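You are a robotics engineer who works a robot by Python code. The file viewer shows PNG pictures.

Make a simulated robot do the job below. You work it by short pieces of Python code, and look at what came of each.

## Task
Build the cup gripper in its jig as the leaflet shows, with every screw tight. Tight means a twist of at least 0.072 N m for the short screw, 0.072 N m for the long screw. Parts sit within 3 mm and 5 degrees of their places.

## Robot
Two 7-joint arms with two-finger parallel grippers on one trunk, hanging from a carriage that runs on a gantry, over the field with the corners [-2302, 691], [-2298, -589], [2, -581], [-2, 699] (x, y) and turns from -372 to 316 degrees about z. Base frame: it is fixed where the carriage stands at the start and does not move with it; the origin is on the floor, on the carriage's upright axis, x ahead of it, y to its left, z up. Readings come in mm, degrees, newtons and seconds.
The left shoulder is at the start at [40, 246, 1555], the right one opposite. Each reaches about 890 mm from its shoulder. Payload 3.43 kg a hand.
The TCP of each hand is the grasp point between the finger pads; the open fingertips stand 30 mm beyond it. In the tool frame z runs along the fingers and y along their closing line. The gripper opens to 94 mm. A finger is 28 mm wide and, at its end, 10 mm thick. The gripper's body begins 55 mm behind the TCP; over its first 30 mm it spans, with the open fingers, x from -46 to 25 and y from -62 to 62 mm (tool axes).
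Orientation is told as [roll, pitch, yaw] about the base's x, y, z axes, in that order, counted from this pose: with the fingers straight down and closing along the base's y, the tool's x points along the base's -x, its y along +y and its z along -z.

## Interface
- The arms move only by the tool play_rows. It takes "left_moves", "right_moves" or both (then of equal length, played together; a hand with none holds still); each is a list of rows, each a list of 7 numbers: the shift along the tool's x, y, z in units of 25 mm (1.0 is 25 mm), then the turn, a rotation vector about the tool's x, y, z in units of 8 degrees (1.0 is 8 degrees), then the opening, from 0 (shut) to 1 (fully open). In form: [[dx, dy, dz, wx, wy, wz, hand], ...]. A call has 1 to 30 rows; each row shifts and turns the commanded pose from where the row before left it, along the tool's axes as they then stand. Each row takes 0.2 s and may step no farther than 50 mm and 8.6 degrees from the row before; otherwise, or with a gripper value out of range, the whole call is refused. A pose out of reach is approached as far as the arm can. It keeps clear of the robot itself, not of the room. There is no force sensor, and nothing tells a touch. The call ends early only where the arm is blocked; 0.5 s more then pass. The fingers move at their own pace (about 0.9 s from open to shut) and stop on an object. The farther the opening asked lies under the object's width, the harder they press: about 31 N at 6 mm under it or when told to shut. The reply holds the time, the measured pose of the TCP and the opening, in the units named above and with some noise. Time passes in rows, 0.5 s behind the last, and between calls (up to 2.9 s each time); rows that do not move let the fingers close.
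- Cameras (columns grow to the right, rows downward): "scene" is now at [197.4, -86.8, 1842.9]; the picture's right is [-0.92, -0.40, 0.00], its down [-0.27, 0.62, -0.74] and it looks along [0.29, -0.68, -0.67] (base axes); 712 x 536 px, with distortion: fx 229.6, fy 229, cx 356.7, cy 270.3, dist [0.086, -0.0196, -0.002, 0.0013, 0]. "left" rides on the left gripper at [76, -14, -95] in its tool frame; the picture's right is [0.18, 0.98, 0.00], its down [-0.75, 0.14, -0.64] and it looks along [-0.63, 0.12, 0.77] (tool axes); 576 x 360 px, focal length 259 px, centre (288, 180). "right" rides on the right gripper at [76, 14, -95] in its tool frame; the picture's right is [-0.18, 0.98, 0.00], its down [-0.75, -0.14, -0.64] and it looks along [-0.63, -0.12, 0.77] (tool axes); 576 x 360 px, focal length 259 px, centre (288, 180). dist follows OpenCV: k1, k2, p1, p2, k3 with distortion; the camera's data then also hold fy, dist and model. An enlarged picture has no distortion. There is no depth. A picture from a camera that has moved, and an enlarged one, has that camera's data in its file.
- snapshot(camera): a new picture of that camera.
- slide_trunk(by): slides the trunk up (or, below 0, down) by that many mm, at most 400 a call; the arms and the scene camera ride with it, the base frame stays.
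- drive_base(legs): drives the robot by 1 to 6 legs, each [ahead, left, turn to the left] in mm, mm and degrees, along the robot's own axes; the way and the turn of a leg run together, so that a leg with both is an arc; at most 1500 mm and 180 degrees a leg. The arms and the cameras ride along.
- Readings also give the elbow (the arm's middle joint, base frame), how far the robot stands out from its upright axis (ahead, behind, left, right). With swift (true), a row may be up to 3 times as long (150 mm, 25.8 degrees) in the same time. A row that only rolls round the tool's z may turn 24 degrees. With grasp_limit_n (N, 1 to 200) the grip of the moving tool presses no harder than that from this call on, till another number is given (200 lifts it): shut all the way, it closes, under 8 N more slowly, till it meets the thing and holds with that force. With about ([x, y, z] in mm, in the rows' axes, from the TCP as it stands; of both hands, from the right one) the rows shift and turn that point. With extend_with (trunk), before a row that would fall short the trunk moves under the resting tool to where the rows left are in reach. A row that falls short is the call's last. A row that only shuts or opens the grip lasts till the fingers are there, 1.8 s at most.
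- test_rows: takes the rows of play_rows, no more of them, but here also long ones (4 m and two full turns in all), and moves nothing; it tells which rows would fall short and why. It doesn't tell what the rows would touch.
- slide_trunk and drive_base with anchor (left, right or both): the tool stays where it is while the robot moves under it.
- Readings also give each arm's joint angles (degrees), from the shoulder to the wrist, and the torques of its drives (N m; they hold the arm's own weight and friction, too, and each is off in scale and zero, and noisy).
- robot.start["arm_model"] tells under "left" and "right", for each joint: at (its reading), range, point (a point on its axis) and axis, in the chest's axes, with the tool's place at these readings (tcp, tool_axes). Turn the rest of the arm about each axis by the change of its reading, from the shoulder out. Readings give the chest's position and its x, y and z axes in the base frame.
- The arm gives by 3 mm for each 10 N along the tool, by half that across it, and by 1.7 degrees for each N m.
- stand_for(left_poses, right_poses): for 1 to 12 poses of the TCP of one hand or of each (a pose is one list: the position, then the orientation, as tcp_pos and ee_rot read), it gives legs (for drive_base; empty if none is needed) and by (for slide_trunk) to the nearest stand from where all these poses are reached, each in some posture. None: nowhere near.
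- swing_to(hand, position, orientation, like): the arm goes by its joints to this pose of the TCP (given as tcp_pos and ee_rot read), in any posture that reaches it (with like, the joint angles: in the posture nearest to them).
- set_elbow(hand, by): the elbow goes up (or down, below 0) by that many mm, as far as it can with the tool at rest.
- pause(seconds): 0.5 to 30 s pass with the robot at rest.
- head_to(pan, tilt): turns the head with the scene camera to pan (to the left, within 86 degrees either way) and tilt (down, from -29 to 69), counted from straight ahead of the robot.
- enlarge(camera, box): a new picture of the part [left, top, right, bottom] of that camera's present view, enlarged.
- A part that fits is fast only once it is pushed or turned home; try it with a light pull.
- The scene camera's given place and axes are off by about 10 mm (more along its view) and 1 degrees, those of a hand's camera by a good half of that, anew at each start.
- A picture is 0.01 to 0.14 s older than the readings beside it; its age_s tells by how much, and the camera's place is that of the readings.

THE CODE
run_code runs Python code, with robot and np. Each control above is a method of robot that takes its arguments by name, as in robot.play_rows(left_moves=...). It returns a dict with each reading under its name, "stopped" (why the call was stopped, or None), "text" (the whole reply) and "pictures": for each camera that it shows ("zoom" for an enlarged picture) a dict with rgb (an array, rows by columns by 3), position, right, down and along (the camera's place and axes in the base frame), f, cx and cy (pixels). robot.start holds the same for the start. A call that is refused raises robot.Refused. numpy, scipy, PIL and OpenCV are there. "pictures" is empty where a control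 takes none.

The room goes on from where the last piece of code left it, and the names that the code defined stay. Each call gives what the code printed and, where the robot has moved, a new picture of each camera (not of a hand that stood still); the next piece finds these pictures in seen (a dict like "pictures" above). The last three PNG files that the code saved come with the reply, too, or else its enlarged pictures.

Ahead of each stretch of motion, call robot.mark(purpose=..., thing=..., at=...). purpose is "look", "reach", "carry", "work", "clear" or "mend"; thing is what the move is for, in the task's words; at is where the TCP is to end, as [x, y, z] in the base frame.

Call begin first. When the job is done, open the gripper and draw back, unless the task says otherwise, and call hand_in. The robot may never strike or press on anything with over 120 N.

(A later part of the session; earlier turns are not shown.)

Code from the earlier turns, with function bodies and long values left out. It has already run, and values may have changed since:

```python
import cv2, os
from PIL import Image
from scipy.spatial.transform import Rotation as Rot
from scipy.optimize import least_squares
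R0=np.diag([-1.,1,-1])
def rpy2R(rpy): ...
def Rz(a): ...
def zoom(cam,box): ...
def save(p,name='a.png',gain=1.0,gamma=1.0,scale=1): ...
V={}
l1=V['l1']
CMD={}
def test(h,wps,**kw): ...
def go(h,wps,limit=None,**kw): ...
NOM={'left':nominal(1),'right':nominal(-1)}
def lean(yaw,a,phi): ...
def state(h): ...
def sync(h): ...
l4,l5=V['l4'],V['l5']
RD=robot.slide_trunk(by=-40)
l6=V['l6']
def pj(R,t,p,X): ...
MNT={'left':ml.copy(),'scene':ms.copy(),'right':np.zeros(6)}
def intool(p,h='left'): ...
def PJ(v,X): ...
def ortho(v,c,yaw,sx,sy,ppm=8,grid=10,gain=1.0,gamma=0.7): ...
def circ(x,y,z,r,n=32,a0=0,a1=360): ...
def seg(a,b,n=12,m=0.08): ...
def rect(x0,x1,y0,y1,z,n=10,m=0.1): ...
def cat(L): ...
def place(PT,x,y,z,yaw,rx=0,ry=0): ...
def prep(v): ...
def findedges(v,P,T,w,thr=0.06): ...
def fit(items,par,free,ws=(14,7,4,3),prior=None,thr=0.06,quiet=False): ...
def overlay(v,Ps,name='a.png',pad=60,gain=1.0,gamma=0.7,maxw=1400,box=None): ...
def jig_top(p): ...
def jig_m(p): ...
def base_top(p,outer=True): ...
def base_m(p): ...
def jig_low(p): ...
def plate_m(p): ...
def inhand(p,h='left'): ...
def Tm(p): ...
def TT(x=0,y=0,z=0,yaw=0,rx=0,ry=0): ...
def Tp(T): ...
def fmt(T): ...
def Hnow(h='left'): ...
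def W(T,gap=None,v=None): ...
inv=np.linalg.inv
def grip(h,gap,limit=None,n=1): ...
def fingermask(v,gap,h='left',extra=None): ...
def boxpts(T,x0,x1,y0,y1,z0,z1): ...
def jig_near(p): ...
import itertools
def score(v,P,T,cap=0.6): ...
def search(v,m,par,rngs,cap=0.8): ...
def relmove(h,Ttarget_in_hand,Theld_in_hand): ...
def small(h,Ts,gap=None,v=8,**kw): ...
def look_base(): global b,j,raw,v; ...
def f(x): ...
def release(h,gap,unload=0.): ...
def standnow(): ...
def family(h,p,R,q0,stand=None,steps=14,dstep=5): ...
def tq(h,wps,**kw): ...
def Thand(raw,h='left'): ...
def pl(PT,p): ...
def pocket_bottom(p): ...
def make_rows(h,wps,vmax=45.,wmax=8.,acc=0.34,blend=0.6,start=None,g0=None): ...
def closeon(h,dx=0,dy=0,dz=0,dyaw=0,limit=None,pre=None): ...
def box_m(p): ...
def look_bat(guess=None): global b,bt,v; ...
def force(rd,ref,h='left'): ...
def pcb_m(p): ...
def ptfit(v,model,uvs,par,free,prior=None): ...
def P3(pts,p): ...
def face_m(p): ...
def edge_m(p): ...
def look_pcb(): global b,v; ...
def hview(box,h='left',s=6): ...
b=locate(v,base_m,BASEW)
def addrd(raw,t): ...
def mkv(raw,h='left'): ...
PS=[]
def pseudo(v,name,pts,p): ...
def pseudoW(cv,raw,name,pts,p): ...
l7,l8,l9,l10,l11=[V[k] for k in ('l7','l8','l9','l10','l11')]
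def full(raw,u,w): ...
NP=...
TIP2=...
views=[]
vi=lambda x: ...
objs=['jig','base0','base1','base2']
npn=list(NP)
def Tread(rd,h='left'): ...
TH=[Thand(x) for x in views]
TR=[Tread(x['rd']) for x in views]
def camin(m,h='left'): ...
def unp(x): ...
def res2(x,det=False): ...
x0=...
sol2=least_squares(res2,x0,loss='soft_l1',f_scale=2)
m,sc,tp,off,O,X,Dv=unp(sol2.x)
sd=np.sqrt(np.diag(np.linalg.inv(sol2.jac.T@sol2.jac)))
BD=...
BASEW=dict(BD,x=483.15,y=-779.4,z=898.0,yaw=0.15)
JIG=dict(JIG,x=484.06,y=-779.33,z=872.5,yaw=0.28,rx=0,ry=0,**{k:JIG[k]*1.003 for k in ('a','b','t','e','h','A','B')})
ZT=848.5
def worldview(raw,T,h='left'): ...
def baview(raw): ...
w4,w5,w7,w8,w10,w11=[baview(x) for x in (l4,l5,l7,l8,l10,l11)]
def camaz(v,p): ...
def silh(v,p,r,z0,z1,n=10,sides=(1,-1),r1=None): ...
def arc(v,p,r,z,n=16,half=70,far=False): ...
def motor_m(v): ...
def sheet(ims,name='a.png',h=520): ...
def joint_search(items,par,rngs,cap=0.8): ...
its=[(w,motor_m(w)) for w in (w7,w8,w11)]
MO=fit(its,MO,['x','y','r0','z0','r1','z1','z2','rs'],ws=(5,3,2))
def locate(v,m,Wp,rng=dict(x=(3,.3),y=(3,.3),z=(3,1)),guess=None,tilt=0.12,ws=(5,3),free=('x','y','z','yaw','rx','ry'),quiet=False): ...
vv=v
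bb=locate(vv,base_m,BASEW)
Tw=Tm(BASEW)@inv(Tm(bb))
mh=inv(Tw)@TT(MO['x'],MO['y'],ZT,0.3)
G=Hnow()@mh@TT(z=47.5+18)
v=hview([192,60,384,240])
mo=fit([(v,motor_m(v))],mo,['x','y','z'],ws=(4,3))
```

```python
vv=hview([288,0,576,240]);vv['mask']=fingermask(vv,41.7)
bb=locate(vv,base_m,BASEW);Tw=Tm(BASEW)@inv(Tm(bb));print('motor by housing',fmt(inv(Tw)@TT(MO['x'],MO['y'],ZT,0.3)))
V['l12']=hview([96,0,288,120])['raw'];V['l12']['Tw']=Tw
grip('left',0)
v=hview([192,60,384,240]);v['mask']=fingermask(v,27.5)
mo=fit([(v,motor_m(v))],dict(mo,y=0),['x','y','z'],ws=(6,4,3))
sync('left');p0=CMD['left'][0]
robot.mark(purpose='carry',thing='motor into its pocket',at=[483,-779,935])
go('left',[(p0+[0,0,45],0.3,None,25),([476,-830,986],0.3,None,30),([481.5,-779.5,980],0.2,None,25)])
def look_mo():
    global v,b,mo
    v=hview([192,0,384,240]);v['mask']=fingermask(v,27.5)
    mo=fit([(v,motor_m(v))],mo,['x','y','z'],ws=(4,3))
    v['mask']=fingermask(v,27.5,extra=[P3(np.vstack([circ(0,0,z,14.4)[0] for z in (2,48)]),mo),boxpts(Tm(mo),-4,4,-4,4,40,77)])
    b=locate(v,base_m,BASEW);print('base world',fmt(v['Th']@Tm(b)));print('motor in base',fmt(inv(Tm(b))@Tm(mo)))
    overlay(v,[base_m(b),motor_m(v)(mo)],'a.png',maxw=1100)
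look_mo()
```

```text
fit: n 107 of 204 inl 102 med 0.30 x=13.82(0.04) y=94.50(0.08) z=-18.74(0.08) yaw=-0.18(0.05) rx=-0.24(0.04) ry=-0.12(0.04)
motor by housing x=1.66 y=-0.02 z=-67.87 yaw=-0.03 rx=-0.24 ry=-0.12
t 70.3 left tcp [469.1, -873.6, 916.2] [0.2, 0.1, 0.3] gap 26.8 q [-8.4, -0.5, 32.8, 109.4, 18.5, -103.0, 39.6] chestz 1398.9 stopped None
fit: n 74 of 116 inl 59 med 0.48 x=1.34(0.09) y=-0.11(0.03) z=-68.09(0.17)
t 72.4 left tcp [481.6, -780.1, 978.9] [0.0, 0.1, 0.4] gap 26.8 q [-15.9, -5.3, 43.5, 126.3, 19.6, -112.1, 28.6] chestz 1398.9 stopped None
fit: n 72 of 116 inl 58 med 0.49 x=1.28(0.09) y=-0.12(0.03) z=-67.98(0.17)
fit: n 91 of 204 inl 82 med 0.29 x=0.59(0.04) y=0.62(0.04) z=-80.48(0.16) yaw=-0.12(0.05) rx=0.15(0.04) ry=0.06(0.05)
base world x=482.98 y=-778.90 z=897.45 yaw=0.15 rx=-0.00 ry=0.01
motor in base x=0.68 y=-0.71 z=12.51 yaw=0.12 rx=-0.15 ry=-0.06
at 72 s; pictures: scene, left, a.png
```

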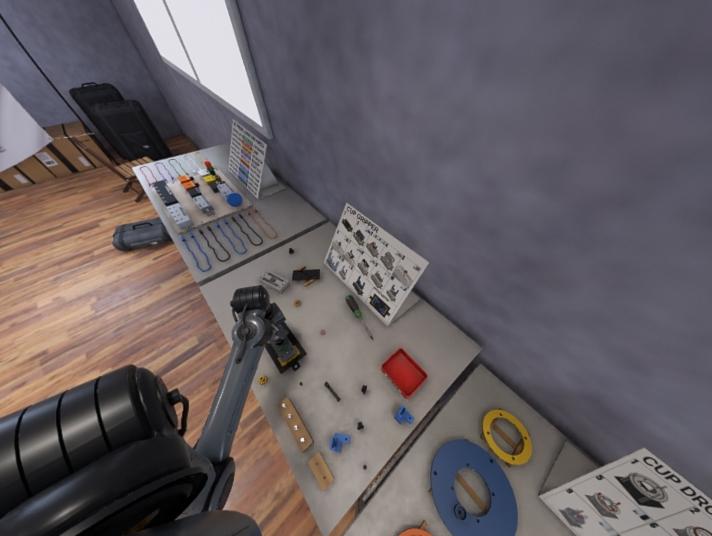

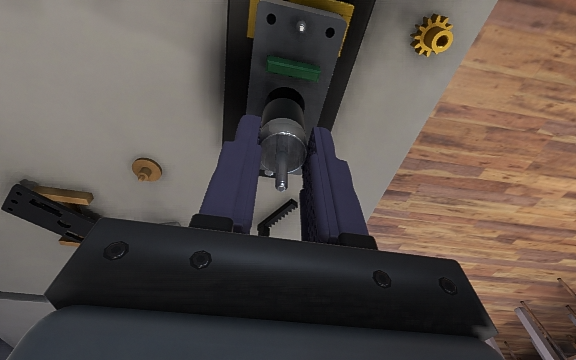

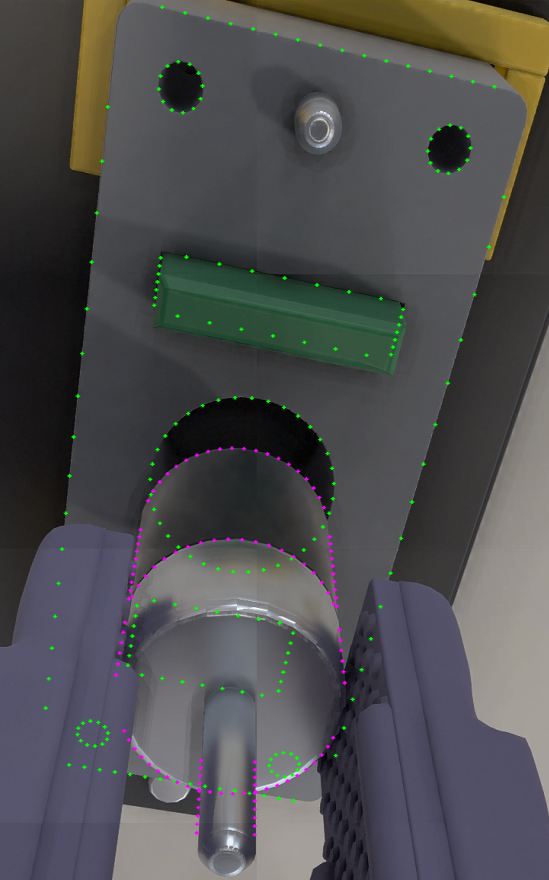

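```python
def rel_to(h,Tt,Th_,keep_rot=True):
    """shift (and optionally turn) so that the held frame lands on the target frame"""
    if keep_rot:
        d=Tt[:3,3]-Th_[:3,3];return Hnow(h)@TT(*d)
    return relmove(h,Tt,Th_)
small('left',rel_to('left',Tm(b)@TT(x=-0.15,y=0.2,z=1.5),Tm(mo)),v=6)
look_mo()
```

```text
t 73.2 left tcp [479.0, -778.7, 968.8] [-0.1, 0.0, 0.3] gap 26.8 q [-16.1, -6.2, 43.4, 125.1, 19.8, -110.2, 28.1] chestz 1398.9 stopped None
fit: n 74 of 116 inl 61 med 0.45 x=1.28(0.08) y=-0.14(0.03) z=-67.96(0.15)
fit: n 90 of 204 inl 83 med 0.32 x=1.94(0.04) y=-0.29(0.04) z=-69.51(0.12) yaw=-0.14(0.04) rx=0.16(0.04) ry=0.01(0.04)
base world x=484.18 y=-778.92 z=898.16 yaw=0.17 rx=0.00 ry=0.01
motor in base x=-0.66 y=0.15 z=1.55 yaw=0.14 rx=-0.16 ry=-0.01
at 73 s; pictures: scene, left, a.png
```

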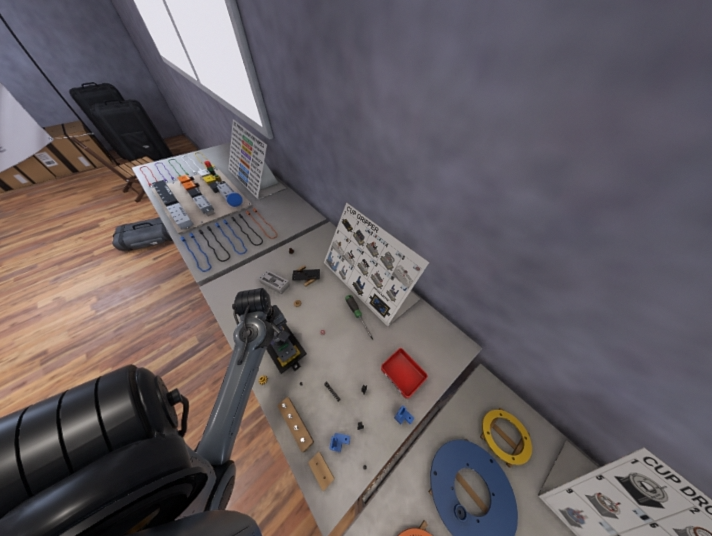

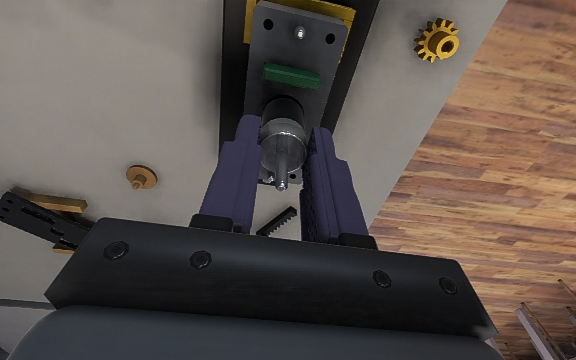

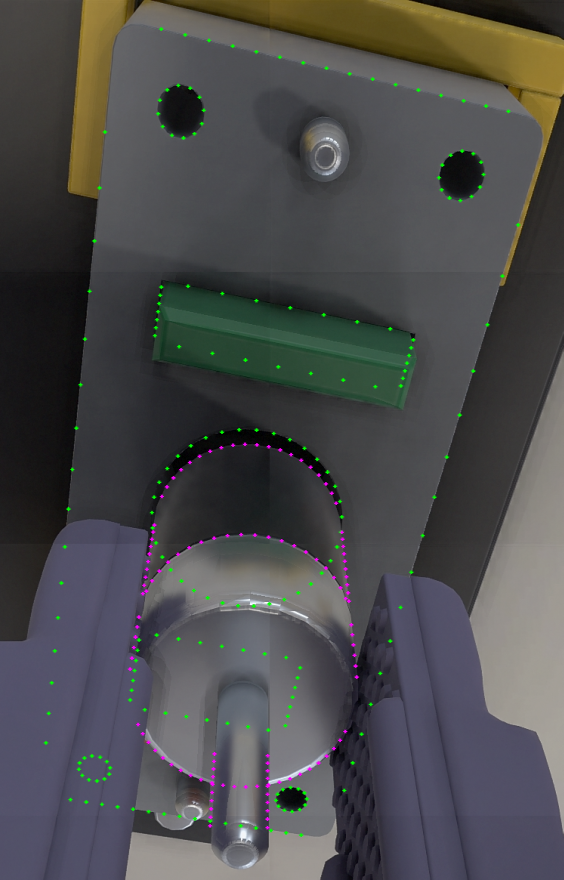

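```python
ref=RD
small('left',Hnow()@TT(0.45,-0.1,-10),v=4);F=force(RD,ref);print('F',F)
if F[2]<5:
    small('left',Hnow()@TT(0,0,-23.8),v=7);print('F',force(RD,ref))
v=hview([192,0,384,240]);v['mask']=fingermask(v,27.5,extra=[P3(np.vstack([circ(0,0,z,14.4)[0] for z in (28,48)]),mo),boxpts(Tm(mo),-4,4,-4,4,40,77)])
b=locate(v,base_m,BASEW);print('base world',fmt(v['Th']@Tm(b)));print('motor in base',fmt(inv(Tm(b))@Tm(mo)))
overlay(v,[base_m(b),motor_m(v)(mo)],'a.png',maxw=1100)
```

```text
t 74.3 left tcp [481.9, -778.3, 957.2] [-0.2, 0.0, 0.3] gap 26.8 q [-16.0, -6.9, 43.6, 123.8, 19.9, -108.5, 27.5] chestz 1398.9 stopped None
F [-0.52 -0.17  1.75]
t 75.8 left tcp [482.1, -778.5, 933.4] [0.0, 0.0, 0.4] gap 26.8 q [-15.5, -8.4, 44.0, 120.6, 20.2, -104.5, 26.1] chestz 1398.9 stopped None
F [0.2  0.31 0.22]
fit: n 84 of 204 inl 63 med 0.39 x=1.20(0.04) y=-0.67(0.03) z=-35.68(0.10) yaw=-0.17(0.04) rx=0.13(0.04) ry=0.09(0.07)
base world x=483.29 y=-780.07 z=898.87 yaw=0.12 rx=0.01 ry=0.11
motor in base x=0.13 y=0.45 z=-32.29 yaw=0.17 rx=-0.14 ry=-0.09
at 76 s; pictures: scene, left, a.png
```

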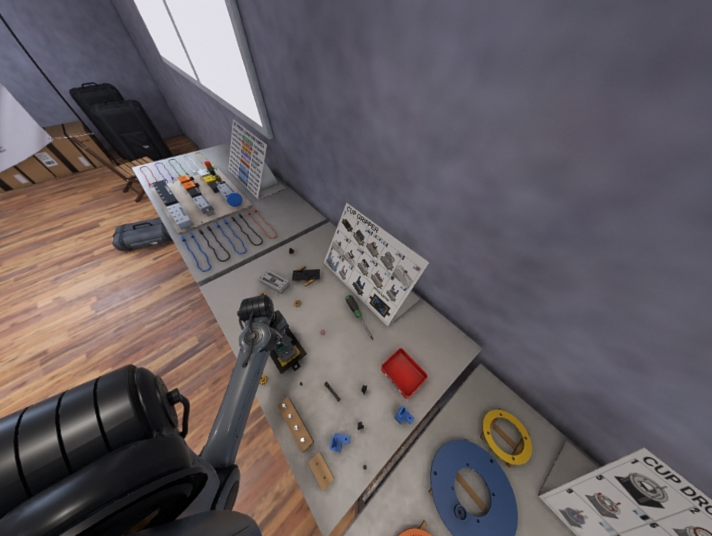

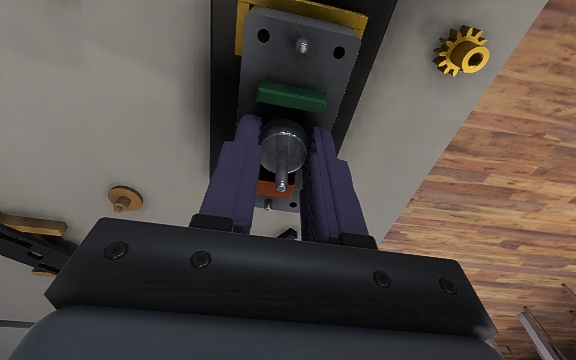

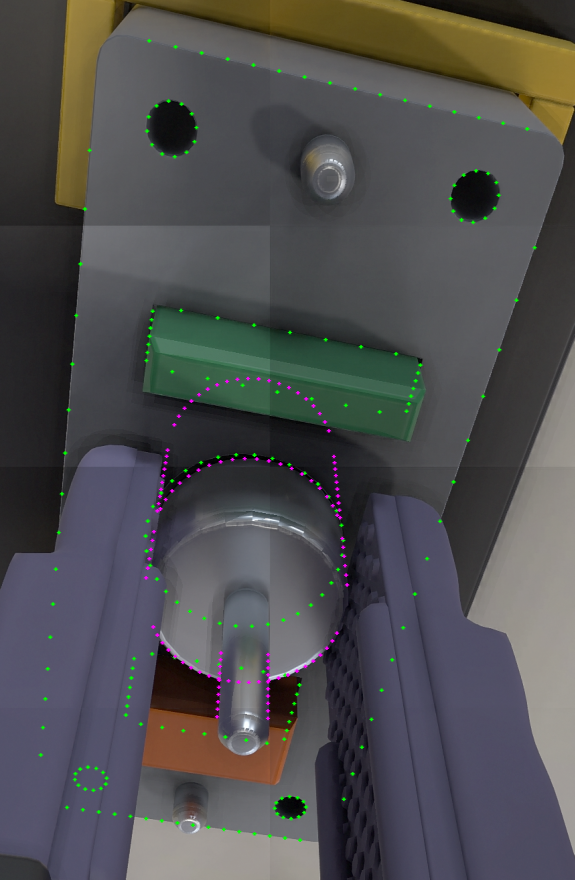

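```python
ref=RD
small('left',Hnow()@TT(0,-0.3,-2.2),v=3);print('F',force(RD,ref))
v=hview([192,0,384,240]);v['mask']=fingermask(v,27.5,extra=[P3(np.vstack([circ(0,0,z,14.4)[0] for z in (28,48)]),mo),boxpts(Tm(mo),-4,4,-4,4,40,77)])
b=locate(v,base_m,BASEW);print('motor in base',fmt(inv(Tm(b))@Tm(mo)))
# deck, from the view taken on the way to the board
def deck_top(p,outer=True):
    L=[circ(sx*52,sy*18,0,p['hr'],12) for sx in (1,-1) for sy in (1,-1)]
    for s in (1,-1):
        L+=[seg((-p['cl'],s*p['c1'],0),(p['cl'],s*p['c1'],0),16,.03),seg((p['cl'],s*p['c0'],0),(p['cl'],s*p['c1'],0),4,.2),seg((-p['cl'],s*p['c0'],0),(-p['cl'],s*p['c1'],0),4,.2)]
        for k in (1,-1): L+=[seg((k*p['cl'],s*p['c0'],0),(k*13,s*p['c0'],0),7)]
    if outer: L+=[rect(-p['L'],p['L'],-p['W'],p['W'],0,16)]
    return cat(L)
def deck_m(p): return pl(deck_top(p),p)
Image.fromarray(ortho(w10,[751,-881,885],20.5,70,35,ppm=10)).save('a.png')
```

```text
t 76.4 left tcp [479.6, -779.9, 932.1] [0.0, 0.0, 0.3] gap 26.8 q [-15.6, -8.3, 43.7, 120.4, 20.2, -104.3, 26.4] chestz 1399.0 stopped None
F [-0.59 -0.4   3.69]
fit: n 80 of 204 inl 62 med 0.34 x=1.43(0.04) y=-0.28(0.03) z=-34.51(0.08) yaw=-0.15(0.04) rx=0.06(0.04) ry=0.12(0.04)
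motor in base x=-0.09 y=0.11 z=-33.46 yaw=0.15 rx=-0.06 ry=-0.12
at 76 s; pictures: scene, a.png
```

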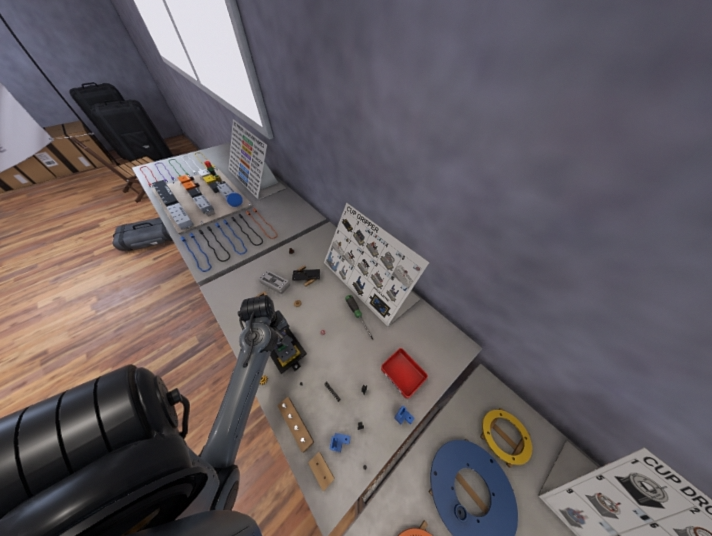

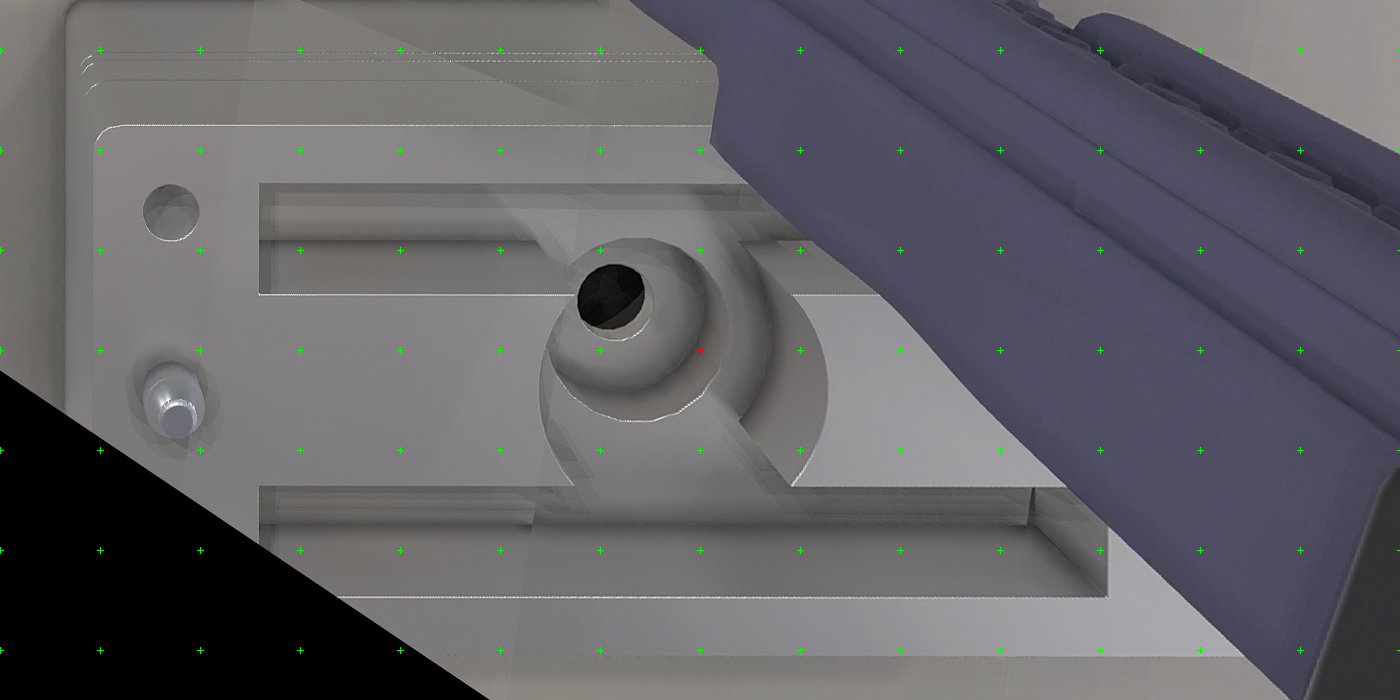

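```python
c0=np.array([751,-881,0])+Rz(20.5)@[-1.65,-4,0]
DK=dict(x=c0[0],y=c0[1],z=884.0,yaw=20.5,rx=0,ry=0,hr=2.83,cl=42.8,c0=9.7,c1=20.9,L=60,W=26.96)
w10['mask']=fingermask(inhand(l10),51.7)
DK=joint_search([(w10,deck_m)],DK,dict(x=(1.5,.3),y=(1.5,.3),z=(2,.5)))
DK=fit([(w10,deck_m)],DK,['x','y','z','yaw','cl','c0','c1','hr'],ws=(5,3,2))
robot.mark(purpose='clear',thing='motor',at=[482,-779,985])
release('left',44,unload=1)
sync('left');p0=CMD['left'][0]
robot.mark(purpose='reach',thing='gear deck',at=[DK['x'],DK['y'],894])
go('left',[(p0+[0,0,50],0.3,44,20),([620,-830,975],10,74),([DK['x']-3,DK['y']-1,935],DK['yaw'],74,30)])
state('left')
v=hview([96,0,480,240]);V['l13']=v['raw'];v['mask']=fingermask(v,74)
dk=locate(v,deck_m,DK)
print(fmt(v['Th']@Tm(dk)))
save(v,'a.png',scale=0.6,gamma=.9)
save(zoom('scene',[255,315,325,385]),'b.png',gain=1.3)
```

```text
fit: n 75 of 188 inl 74 med 0.13 x=752.54(0.07) y=-886.37(0.13) z=882.64(0.20) yaw=20.44(0.06) cl=43.15(0.05) c0=9.76(0.03) c1=20.97(0.04) hr=2.81(0.05)
t 77.0 left tcp [479.5, -780.0, 932.0] [0.0, 0.0, 0.3] gap 43.9 q [-15.6, -8.2, 43.7, 120.4, 20.2, -104.3, 26.4] chestz 1398.9 stopped None
t 80.1 left tcp [748.1, -887.2, 939.4] [0.0, 0.4, 20.5] gap 73.6 q [19.3, 29.1, 52.6, 58.9, 20.4, -93.9, 32.0] chestz 1398.9 stopped None
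   cam-tcp [ 749.66 -887.24  938.02] [ 0.01  0.44 20.39] | cmd [ 749.54 -887.37  935.  ] [ 0.    0.   20.44]
fit: n 169 of 188 inl 156 med 0.26 x=2.78(0.04) y=-0.18(0.01) z=-55.10(0.09) yaw=-0.07(0.02) rx=-0.01(0.04) ry=-0.18(0.07)
x=751.93 y=-886.58 z=882.89 yaw=20.33 rx=-0.00 ry=0.26
at 80 s; pictures: scene, left, a.png, b.png
```

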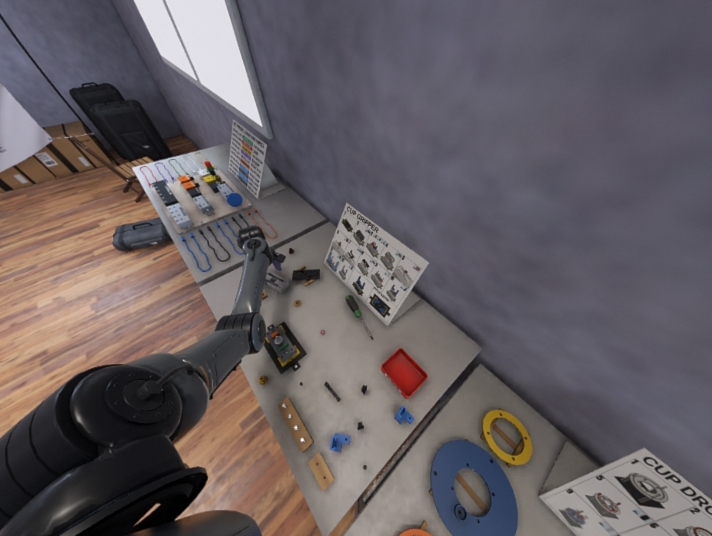

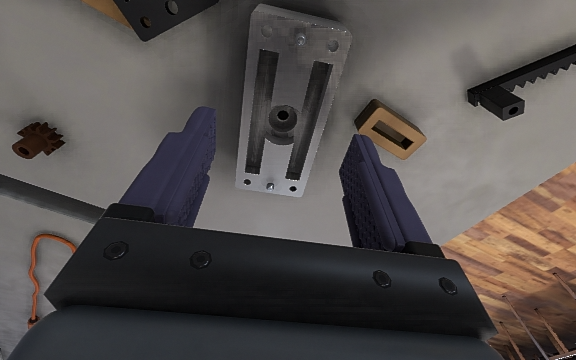

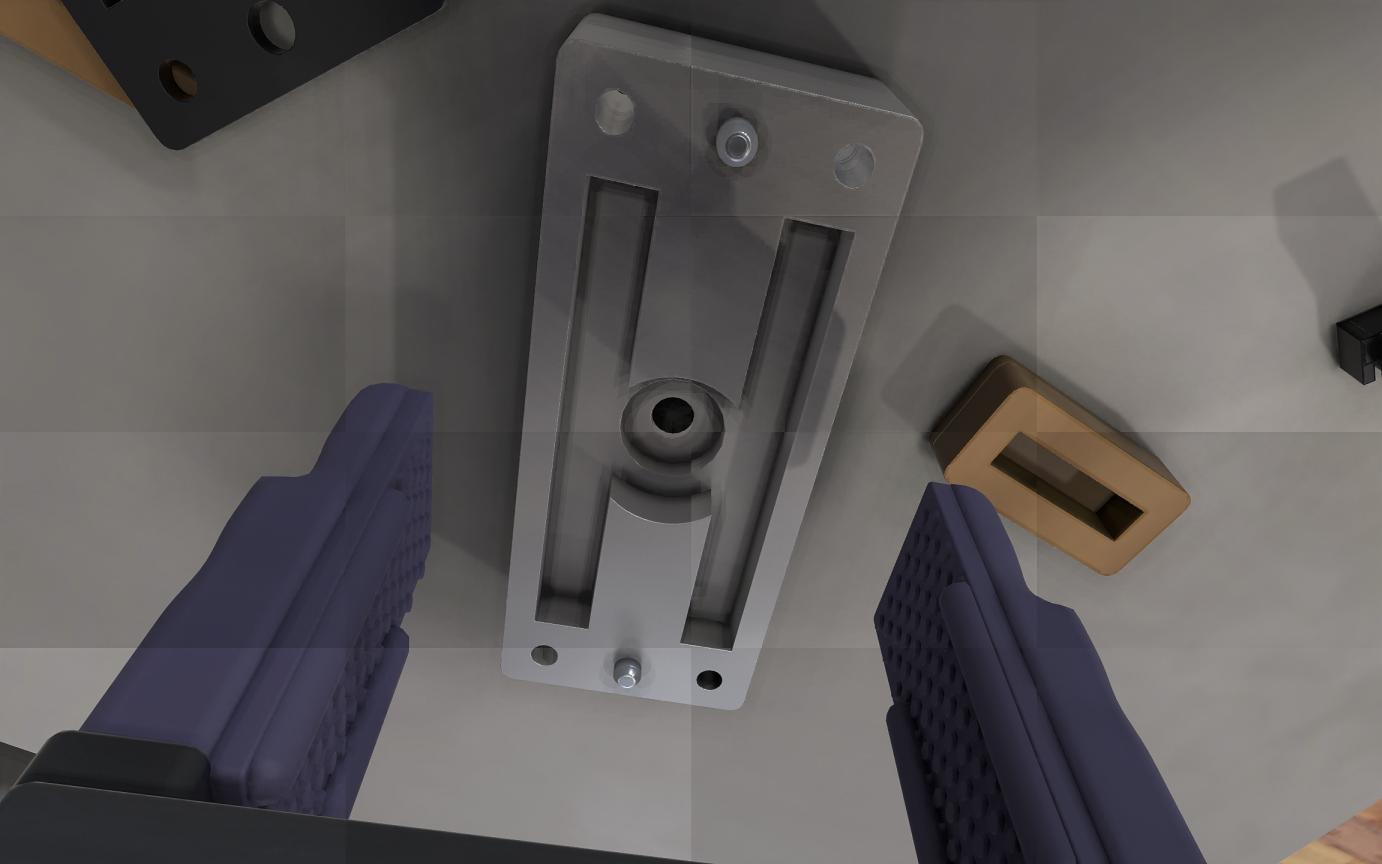

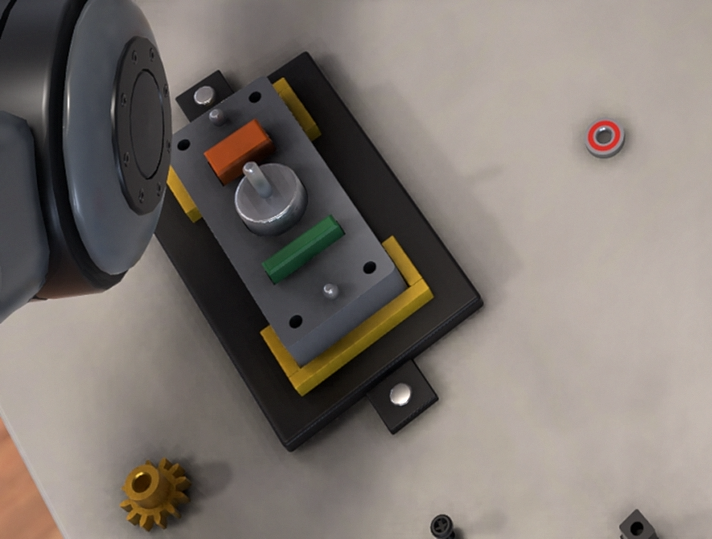

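```python
def objview(v,p):
    """the same picture with its camera given in the frame of the fitted object"""
    T=inv(Tm(p));R=T[:3,:3]@v['R'];q=dict(v);q.update(position=(T@np.r_[v['position'],1])[:3],R=R,right=R[:,0],down=R[:,1],along=R[:,2]);return q
d10=objview(w10,DK);d13=objview(v,dk);d10['mask']=None;d13['mask']=None
O0=dict(x=0,y=0,z=0,yaw=0)
its=[(d10,lambda p:circ(0,0,-p['d'],p['r'],24)),(d13,lambda p:circ(0,0,-p['d'],p['r'],24))]
a1=fit(its,joint_search(its,dict(d=12,r=9.5),dict(d=(4,.25),r=(1.5,.15))),['d','r'],ws=(3,2))
a2=fit(its,joint_search(its,dict(d=18,r=3.8),dict(d=(3,.25),r=(1,.15))),['d','r'],ws=(3,2))
its=[(w_,lambda p:cat([circ(0,0,0,p['r'],10,-35,35),circ(0,0,0,p['r'],10,145,215)])) for w_ in (d10,d13)]
a3=fit(its,joint_search(its,dict(r=14.6),dict(r=(1,.1))),['r'],ws=(3,2))
its=[(d10,lambda p:cat([seg((-40,-9.76,-p['d']),(40,-9.76,-p['d']),20),seg((-40,20.97,-p['d']),(-20,20.97,-p['d']),10)]))]
sheet([overlay(w_,[circ(0,0,-a1['d'],a1['r']),circ(0,0,-a2['d'],a2['r']),circ(0,0,0,a3['r']),circ(0,0,-a2['d'],a1['r'])],None,pad=50,maxw=800,gamma=1) for w_ in (d10,d13)],h=600)
sync('left')
G=Hnow()@Tm(dict(dk,rx=0,ry=-0.35))@TT(x=-0.5,z=10)
robot.mark(purpose='reach',thing='gear deck',at=G[:3,3].round().tolist())
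go('left',[W(G,68,14)])
v=hview([192,0,384,240]);v['mask']=fingermask(v,68)
dk=locate(v,deck_m,DK,guess=dict(x=0.5,y=0,z=-10))
```

```text
fit: n 31 of 48 inl 28 med 0.46 d=10.06(0.09) r=9.88(0.03)
fit: n 23 of 48 inl 20 med 0.44 d=16.01(0.09) r=3.79(0.04)
fit: n 34 of 40 inl 30 med 0.18 r=14.68(0.03)
t 81.7 left tcp [750.7, -886.0, 890.9] [-0.2, -0.3, 20.6] gap 68.0 q [21.0, 29.1, 54.5, 50.0, 18.8, -84.7, 32.0] chestz 1398.9 stopped None
fit: n 124 of 188 inl 111 med 0.33 x=0.31(0.03) y=-0.65(0.01) z=-7.50(0.06) yaw=-0.05(0.02) rx=0.19(0.04) ry=0.55(0.07)
at 82 s; pictures: scene, left, a.png
```

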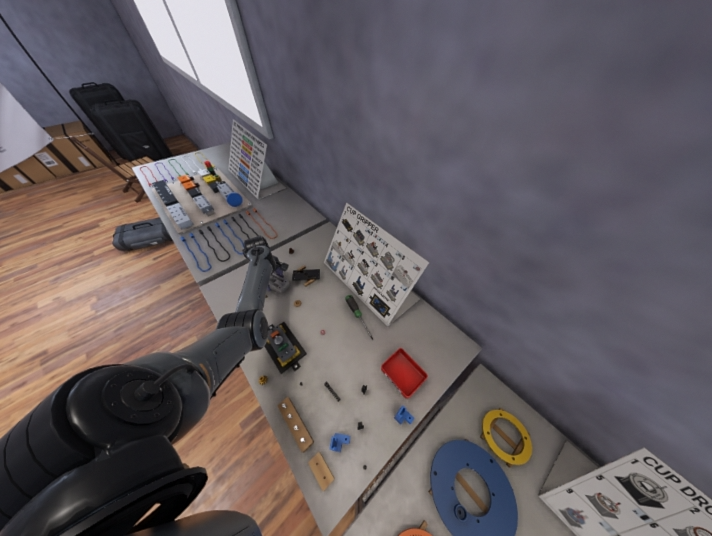

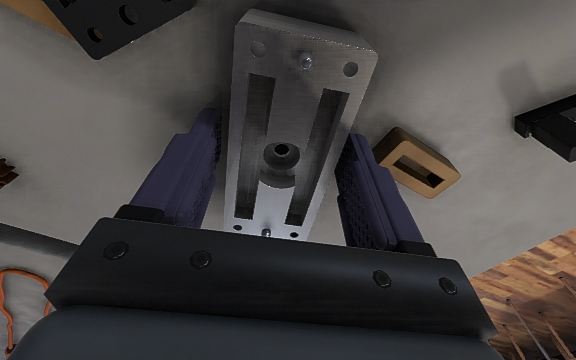

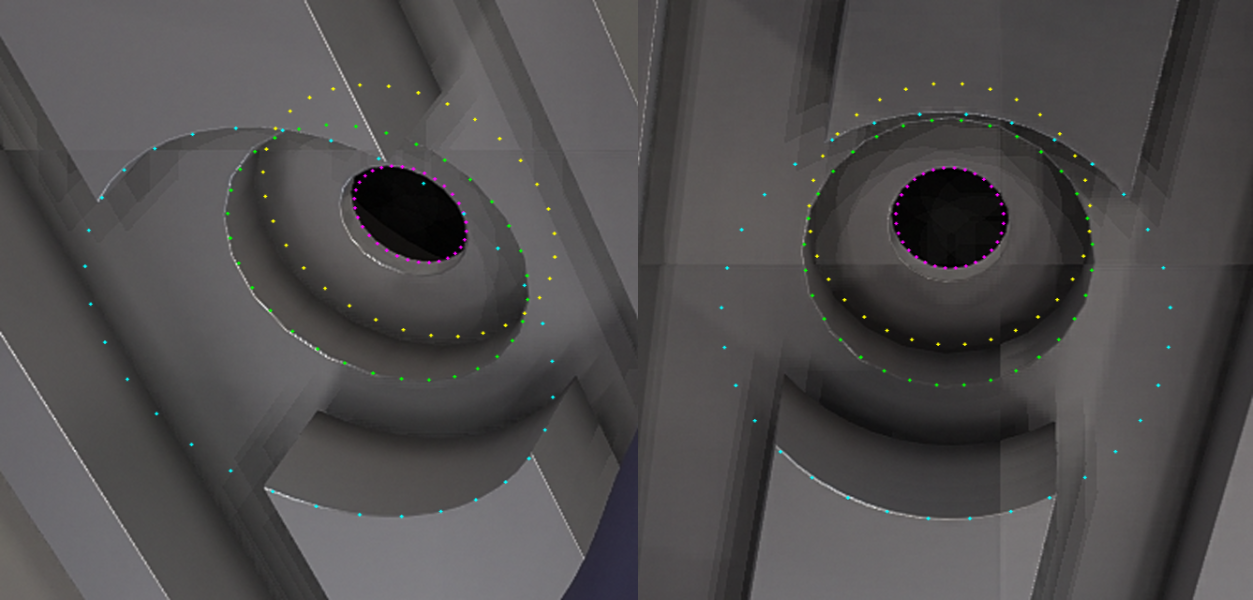

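```python
grip('left',0)
sync('left');p0=CMD['left'][0]
w=[(p0+[0,0,35],20.4,None,20),([640,-835,980],lean(12,2,-20)),([545,-790,997],lean(2,2,-20)),([481.5,-780,994],lean(0.2,0,0),None,25)]
tq('left',w)
tq('left',w+[([482,-780,939],0.2)])
test('left',w)
```

```text
t 82.9 left tcp [750.6, -886.0, 890.7] [-0.2, -0.3, 20.6] gap 53.9 q [21.0, 29.1, 54.5, 50.0, 18.8, -84.7, 32.0] chestz 1398.9 stopped None
12 every row is in reach
13 every row is in reach
12 rows: every row is in reach
at 83 s; pictures: scene, left
```

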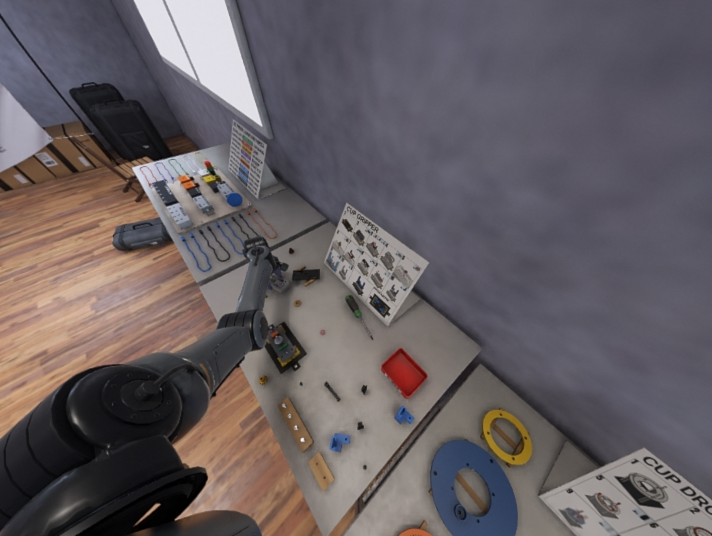

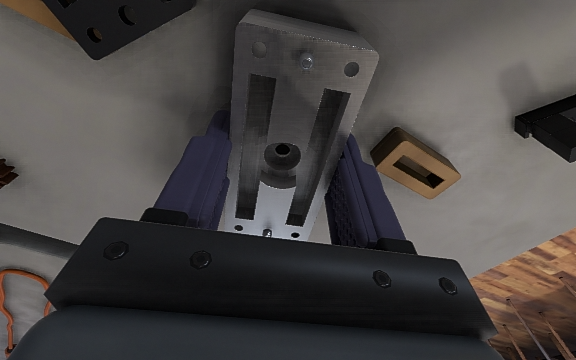

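```python
robot.mark(purpose='carry',thing='gear deck onto the housing',at=[482,-780,939])
go('left',w)
state('left')
# landmarks on the bench
def bear_m(p): return pl(cat([circ(0,0,0,p['ra'],24),circ(0,0,0,p['rb'],24)]),p)
def hub_m(p): return pl(cat([circ(0,0,0,p['ra'],24),circ(0,0,0,p['rb'],16)]),p)
w12=worldview(V['l12'],V['l12']['Tw'])
its=[(w_,bear_m) for w_ in (w4,w11,w12)]
BR=joint_search(its,dict(x=434.6,y=-917,z=853.7,yaw=0,ra=7.9,rb=5.3),dict(ra=(1,.2),rb=(1,.2),x=(.4,.2),y=(.4,.2)))
BR=fit(its,BR,['x','y','z','ra','rb'],ws=(4,3))
its=[(w_,hub_m) for w_ in (w4,w5,w7,w8,w11)]
HB=joint_search(its,dict(x=424.4,y=-677.9,z=872.7,yaw=0,ra=7,rb=3.8),dict(ra=(1,.2),rb=(1,.2)))
HB=fit(its,HB,['x','y','z','ra','rb'],ws=(4,3))
sheet([overlay(w12,bear_m(BR),None,pad=50,maxw=600),overlay(w8,hub_m(HB),None,pad=150,maxw=600)],'b.png',h=400)
v=hview([0,0,576,240]);save(v,'a.png',scale=.45,gamma=.8)
```

```text
t 85.9 left tcp [482.9, -778.6, 992.6] [0.1, 0.1, 0.3] gap 53.9 q [-16.2, -3.4, 43.0, 127.7, 20.6, -115.0, 28.8] chestz 1398.9 stopped None
   cam-tcp [ 483.53 -779.29  992.56] [0.11 0.13 0.25] | cmd [ 481.5 -780.   994. ] [-0.   0.   0.2]
fit: n 103 of 144 inl 74 med 0.26 x=434.97(0.05) y=-917.02(0.06) z=853.90(0.14) ra=7.74(0.03) rb=5.22(0.03)
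fit: n 162 of 200 inl 130 med 0.45 x=424.58(0.02) y=-677.98(0.06) z=873.04(0.06) ra=7.01(0.02) rb=4.07(0.02)
at 86 s; pictures: scene, left, b.png, a.png
```

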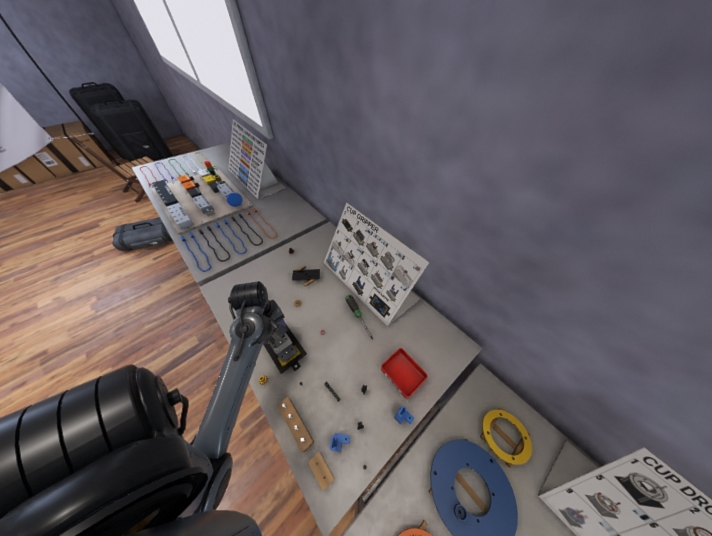

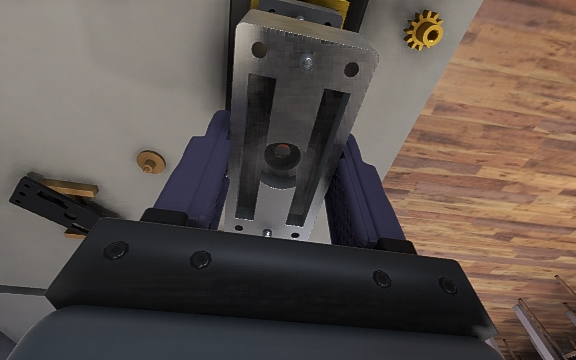

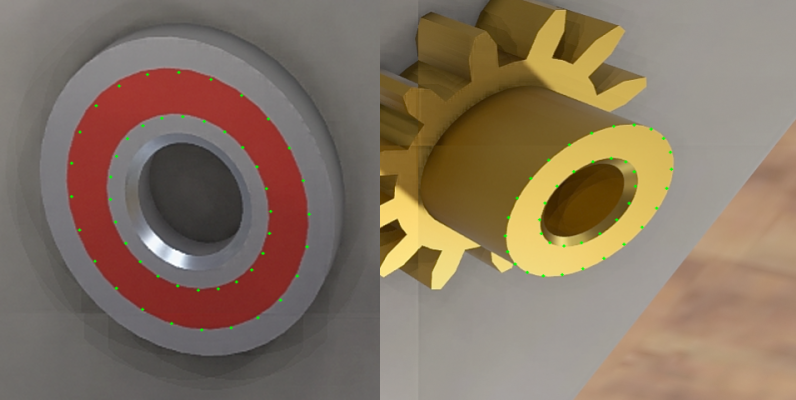

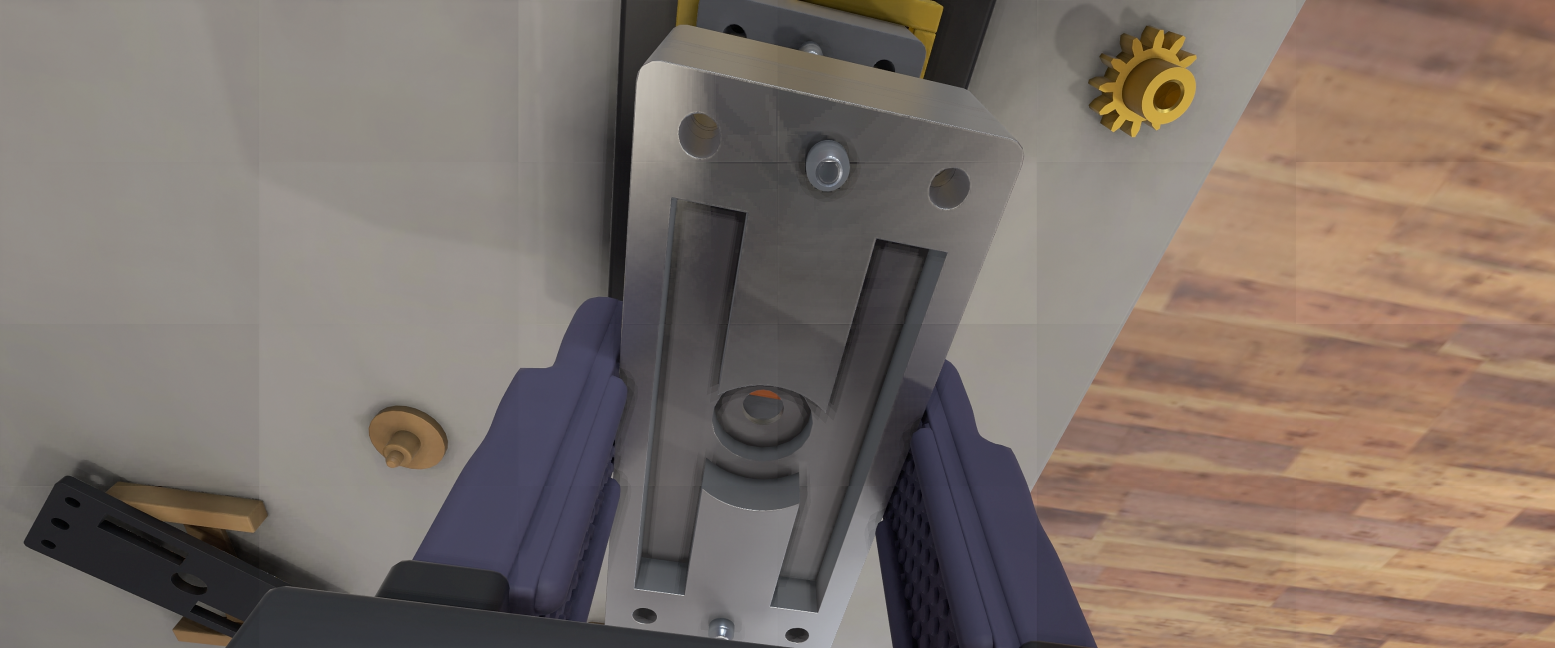

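```python
def xf(PT,T): return PT[0]@T[:3,:3].T+T[:3,3],PT[1]@T[:3,:3].T
LM={'jig':jig_near(JIG),'hub':hub_m(HB),'bear':bear_m(BR)}
def world_m(p): return pl(xf(cat(list(LM.values())),inv(Tm(JIG))),p)
def base_end(p): return pl(cat([circ(-52,s*18,0,2.82,16) for s in (1,-1)]+[seg((-60,-24,0),(-60,24,0),20)]+[seg((-57,s*26.96,0),(-30,s*26.96,0),20,.02) for s in (1,-1)]),p)
def look_dk(box=[192,0,480,240]):
    global v,dk,b,jw
    v=hview(box);v['mask']=fingermask(v,53.9)
    dk=fit([(v,deck_m)],dk,['x','y','z','yaw','rx','ry'],ws=(8,4,3))
    v['mask']=fingermask(v,53.9,extra=[boxpts(Tm(dk),-60.2,60,-27.2,27.2,-34,0)])
    jw=locate(v,world_m,JIG,rng=dict(x=(2.4,.3),y=(1.8,.3),z=(2,1)))
    bg=dict(BD,**Tp(Tm(jw)@inv(Tm(JIG))@Tm(BASEW)));bg=joint_search([(v,base_end)],bg,dict(x=(1.2,.2),y=(1.2,.2)))
    b=fit([(v,base_end)],bg,['x','y','yaw'],ws=(4,3),prior={'yaw':0.3})
    print('base in jig',fmt(inv(Tm(jw))@Tm(b)));print('deck in base',fmt(inv(Tm(b))@Tm(dk)))
    overlay(v,[world_m(jw),base_end(b),deck_m(dk)],'a.png',maxw=1400,box=(100,0,1500,600))
dk=dict(dk,y=0);look_dk()
```

```text
fit: n 113 of 188 inl 103 med 0.24 x=0.34(0.02) y=-0.14(0.02) z=-7.32(0.06) yaw=0.12(0.02) rx=0.20(0.14) ry=0.57(0.06)
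fit: n 70 of 194 inl 70 med 0.09 x=0.81(0.07) y=-0.05(0.04) z=-120.35(0.10) yaw=0.14(0.04) rx=-0.11(0.04) ry=-0.13(0.04)
fit: n 29 of 92 inl 27 med 0.32 x=0.13(0.03) y=0.37(0.11) yaw=0.00(0.08)
base in jig x=-0.62 y=0.38 z=25.50 yaw=-0.14 rx=-0.00 ry=0.00
deck in base x=0.41 y=-0.68 z=87.53 yaw=0.12 rx=0.31 ry=0.70
at 86 s; pictures: a.png
```

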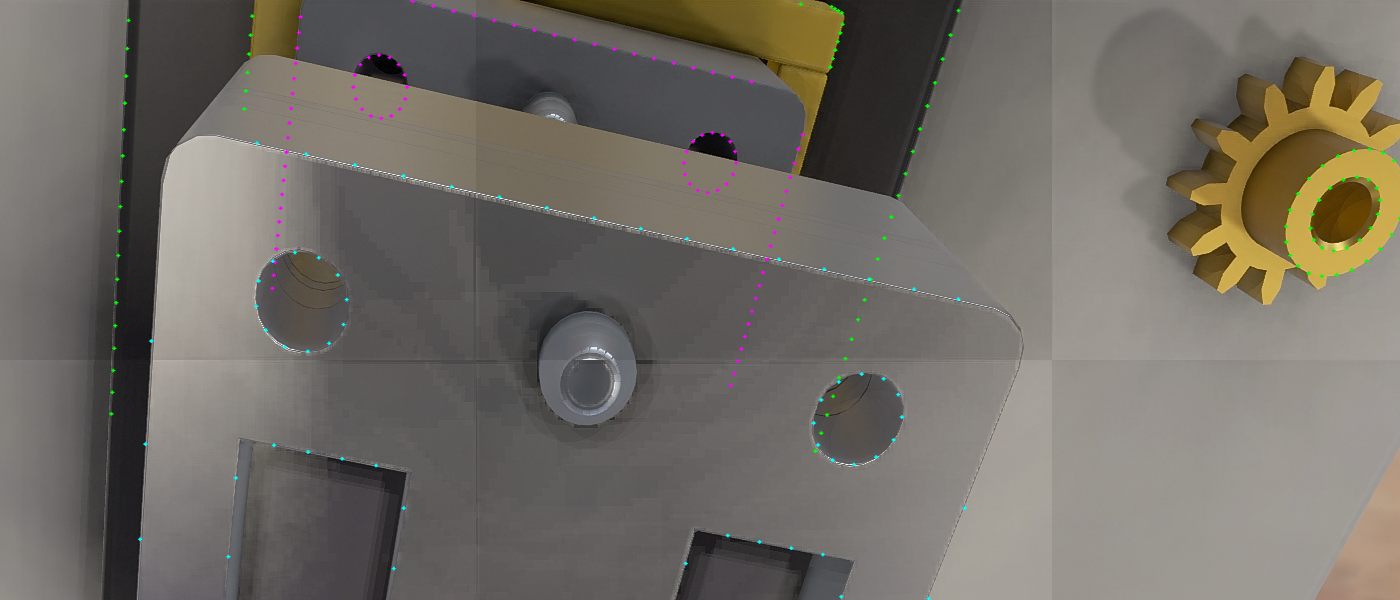

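```python
small('left',relmove('left',Tm(b)@TT(z=62),Tm(dk)),v=9)
look_dk()
save(v['rgb'][800:1100,400:700],'b.png',scale=2,gamma=.8)
```

```text
t 87.9 left tcp [482.3, -778.7, 967.9] [-0.6, -0.8, 0.4] gap 53.9 q [-16.5, -5.8, 42.8, 125.2, 21.0, -109.6, 27.6] chestz 1398.9 stopped None
fit: n 108 of 188 inl 98 med 0.25 x=0.35(0.03) y=-0.13(0.02) z=-7.33(0.06) yaw=0.13(0.02) rx=0.20(0.15) ry=0.56(0.06)
fit: n 71 of 194 inl 69 med 0.16 x=-0.30(0.08) y=1.70(0.05) z=-95.65(0.11) yaw=0.20(0.05) rx=0.47(0.04) ry=0.70(0.04)
fit: n 21 of 92 inl 20 med 0.23 x=-0.73(0.02) y=1.66(0.15) yaw=-0.03(0.11)
base in jig x=-0.74 y=0.16 z=25.50 yaw=-0.23 rx=0.00 ry=-0.00
deck in base x=0.31 y=-1.28 z=62.83 yaw=0.16 rx=-0.27 ry=-0.14
at 88 s; pictures: scene, left, a.png, b.png
```

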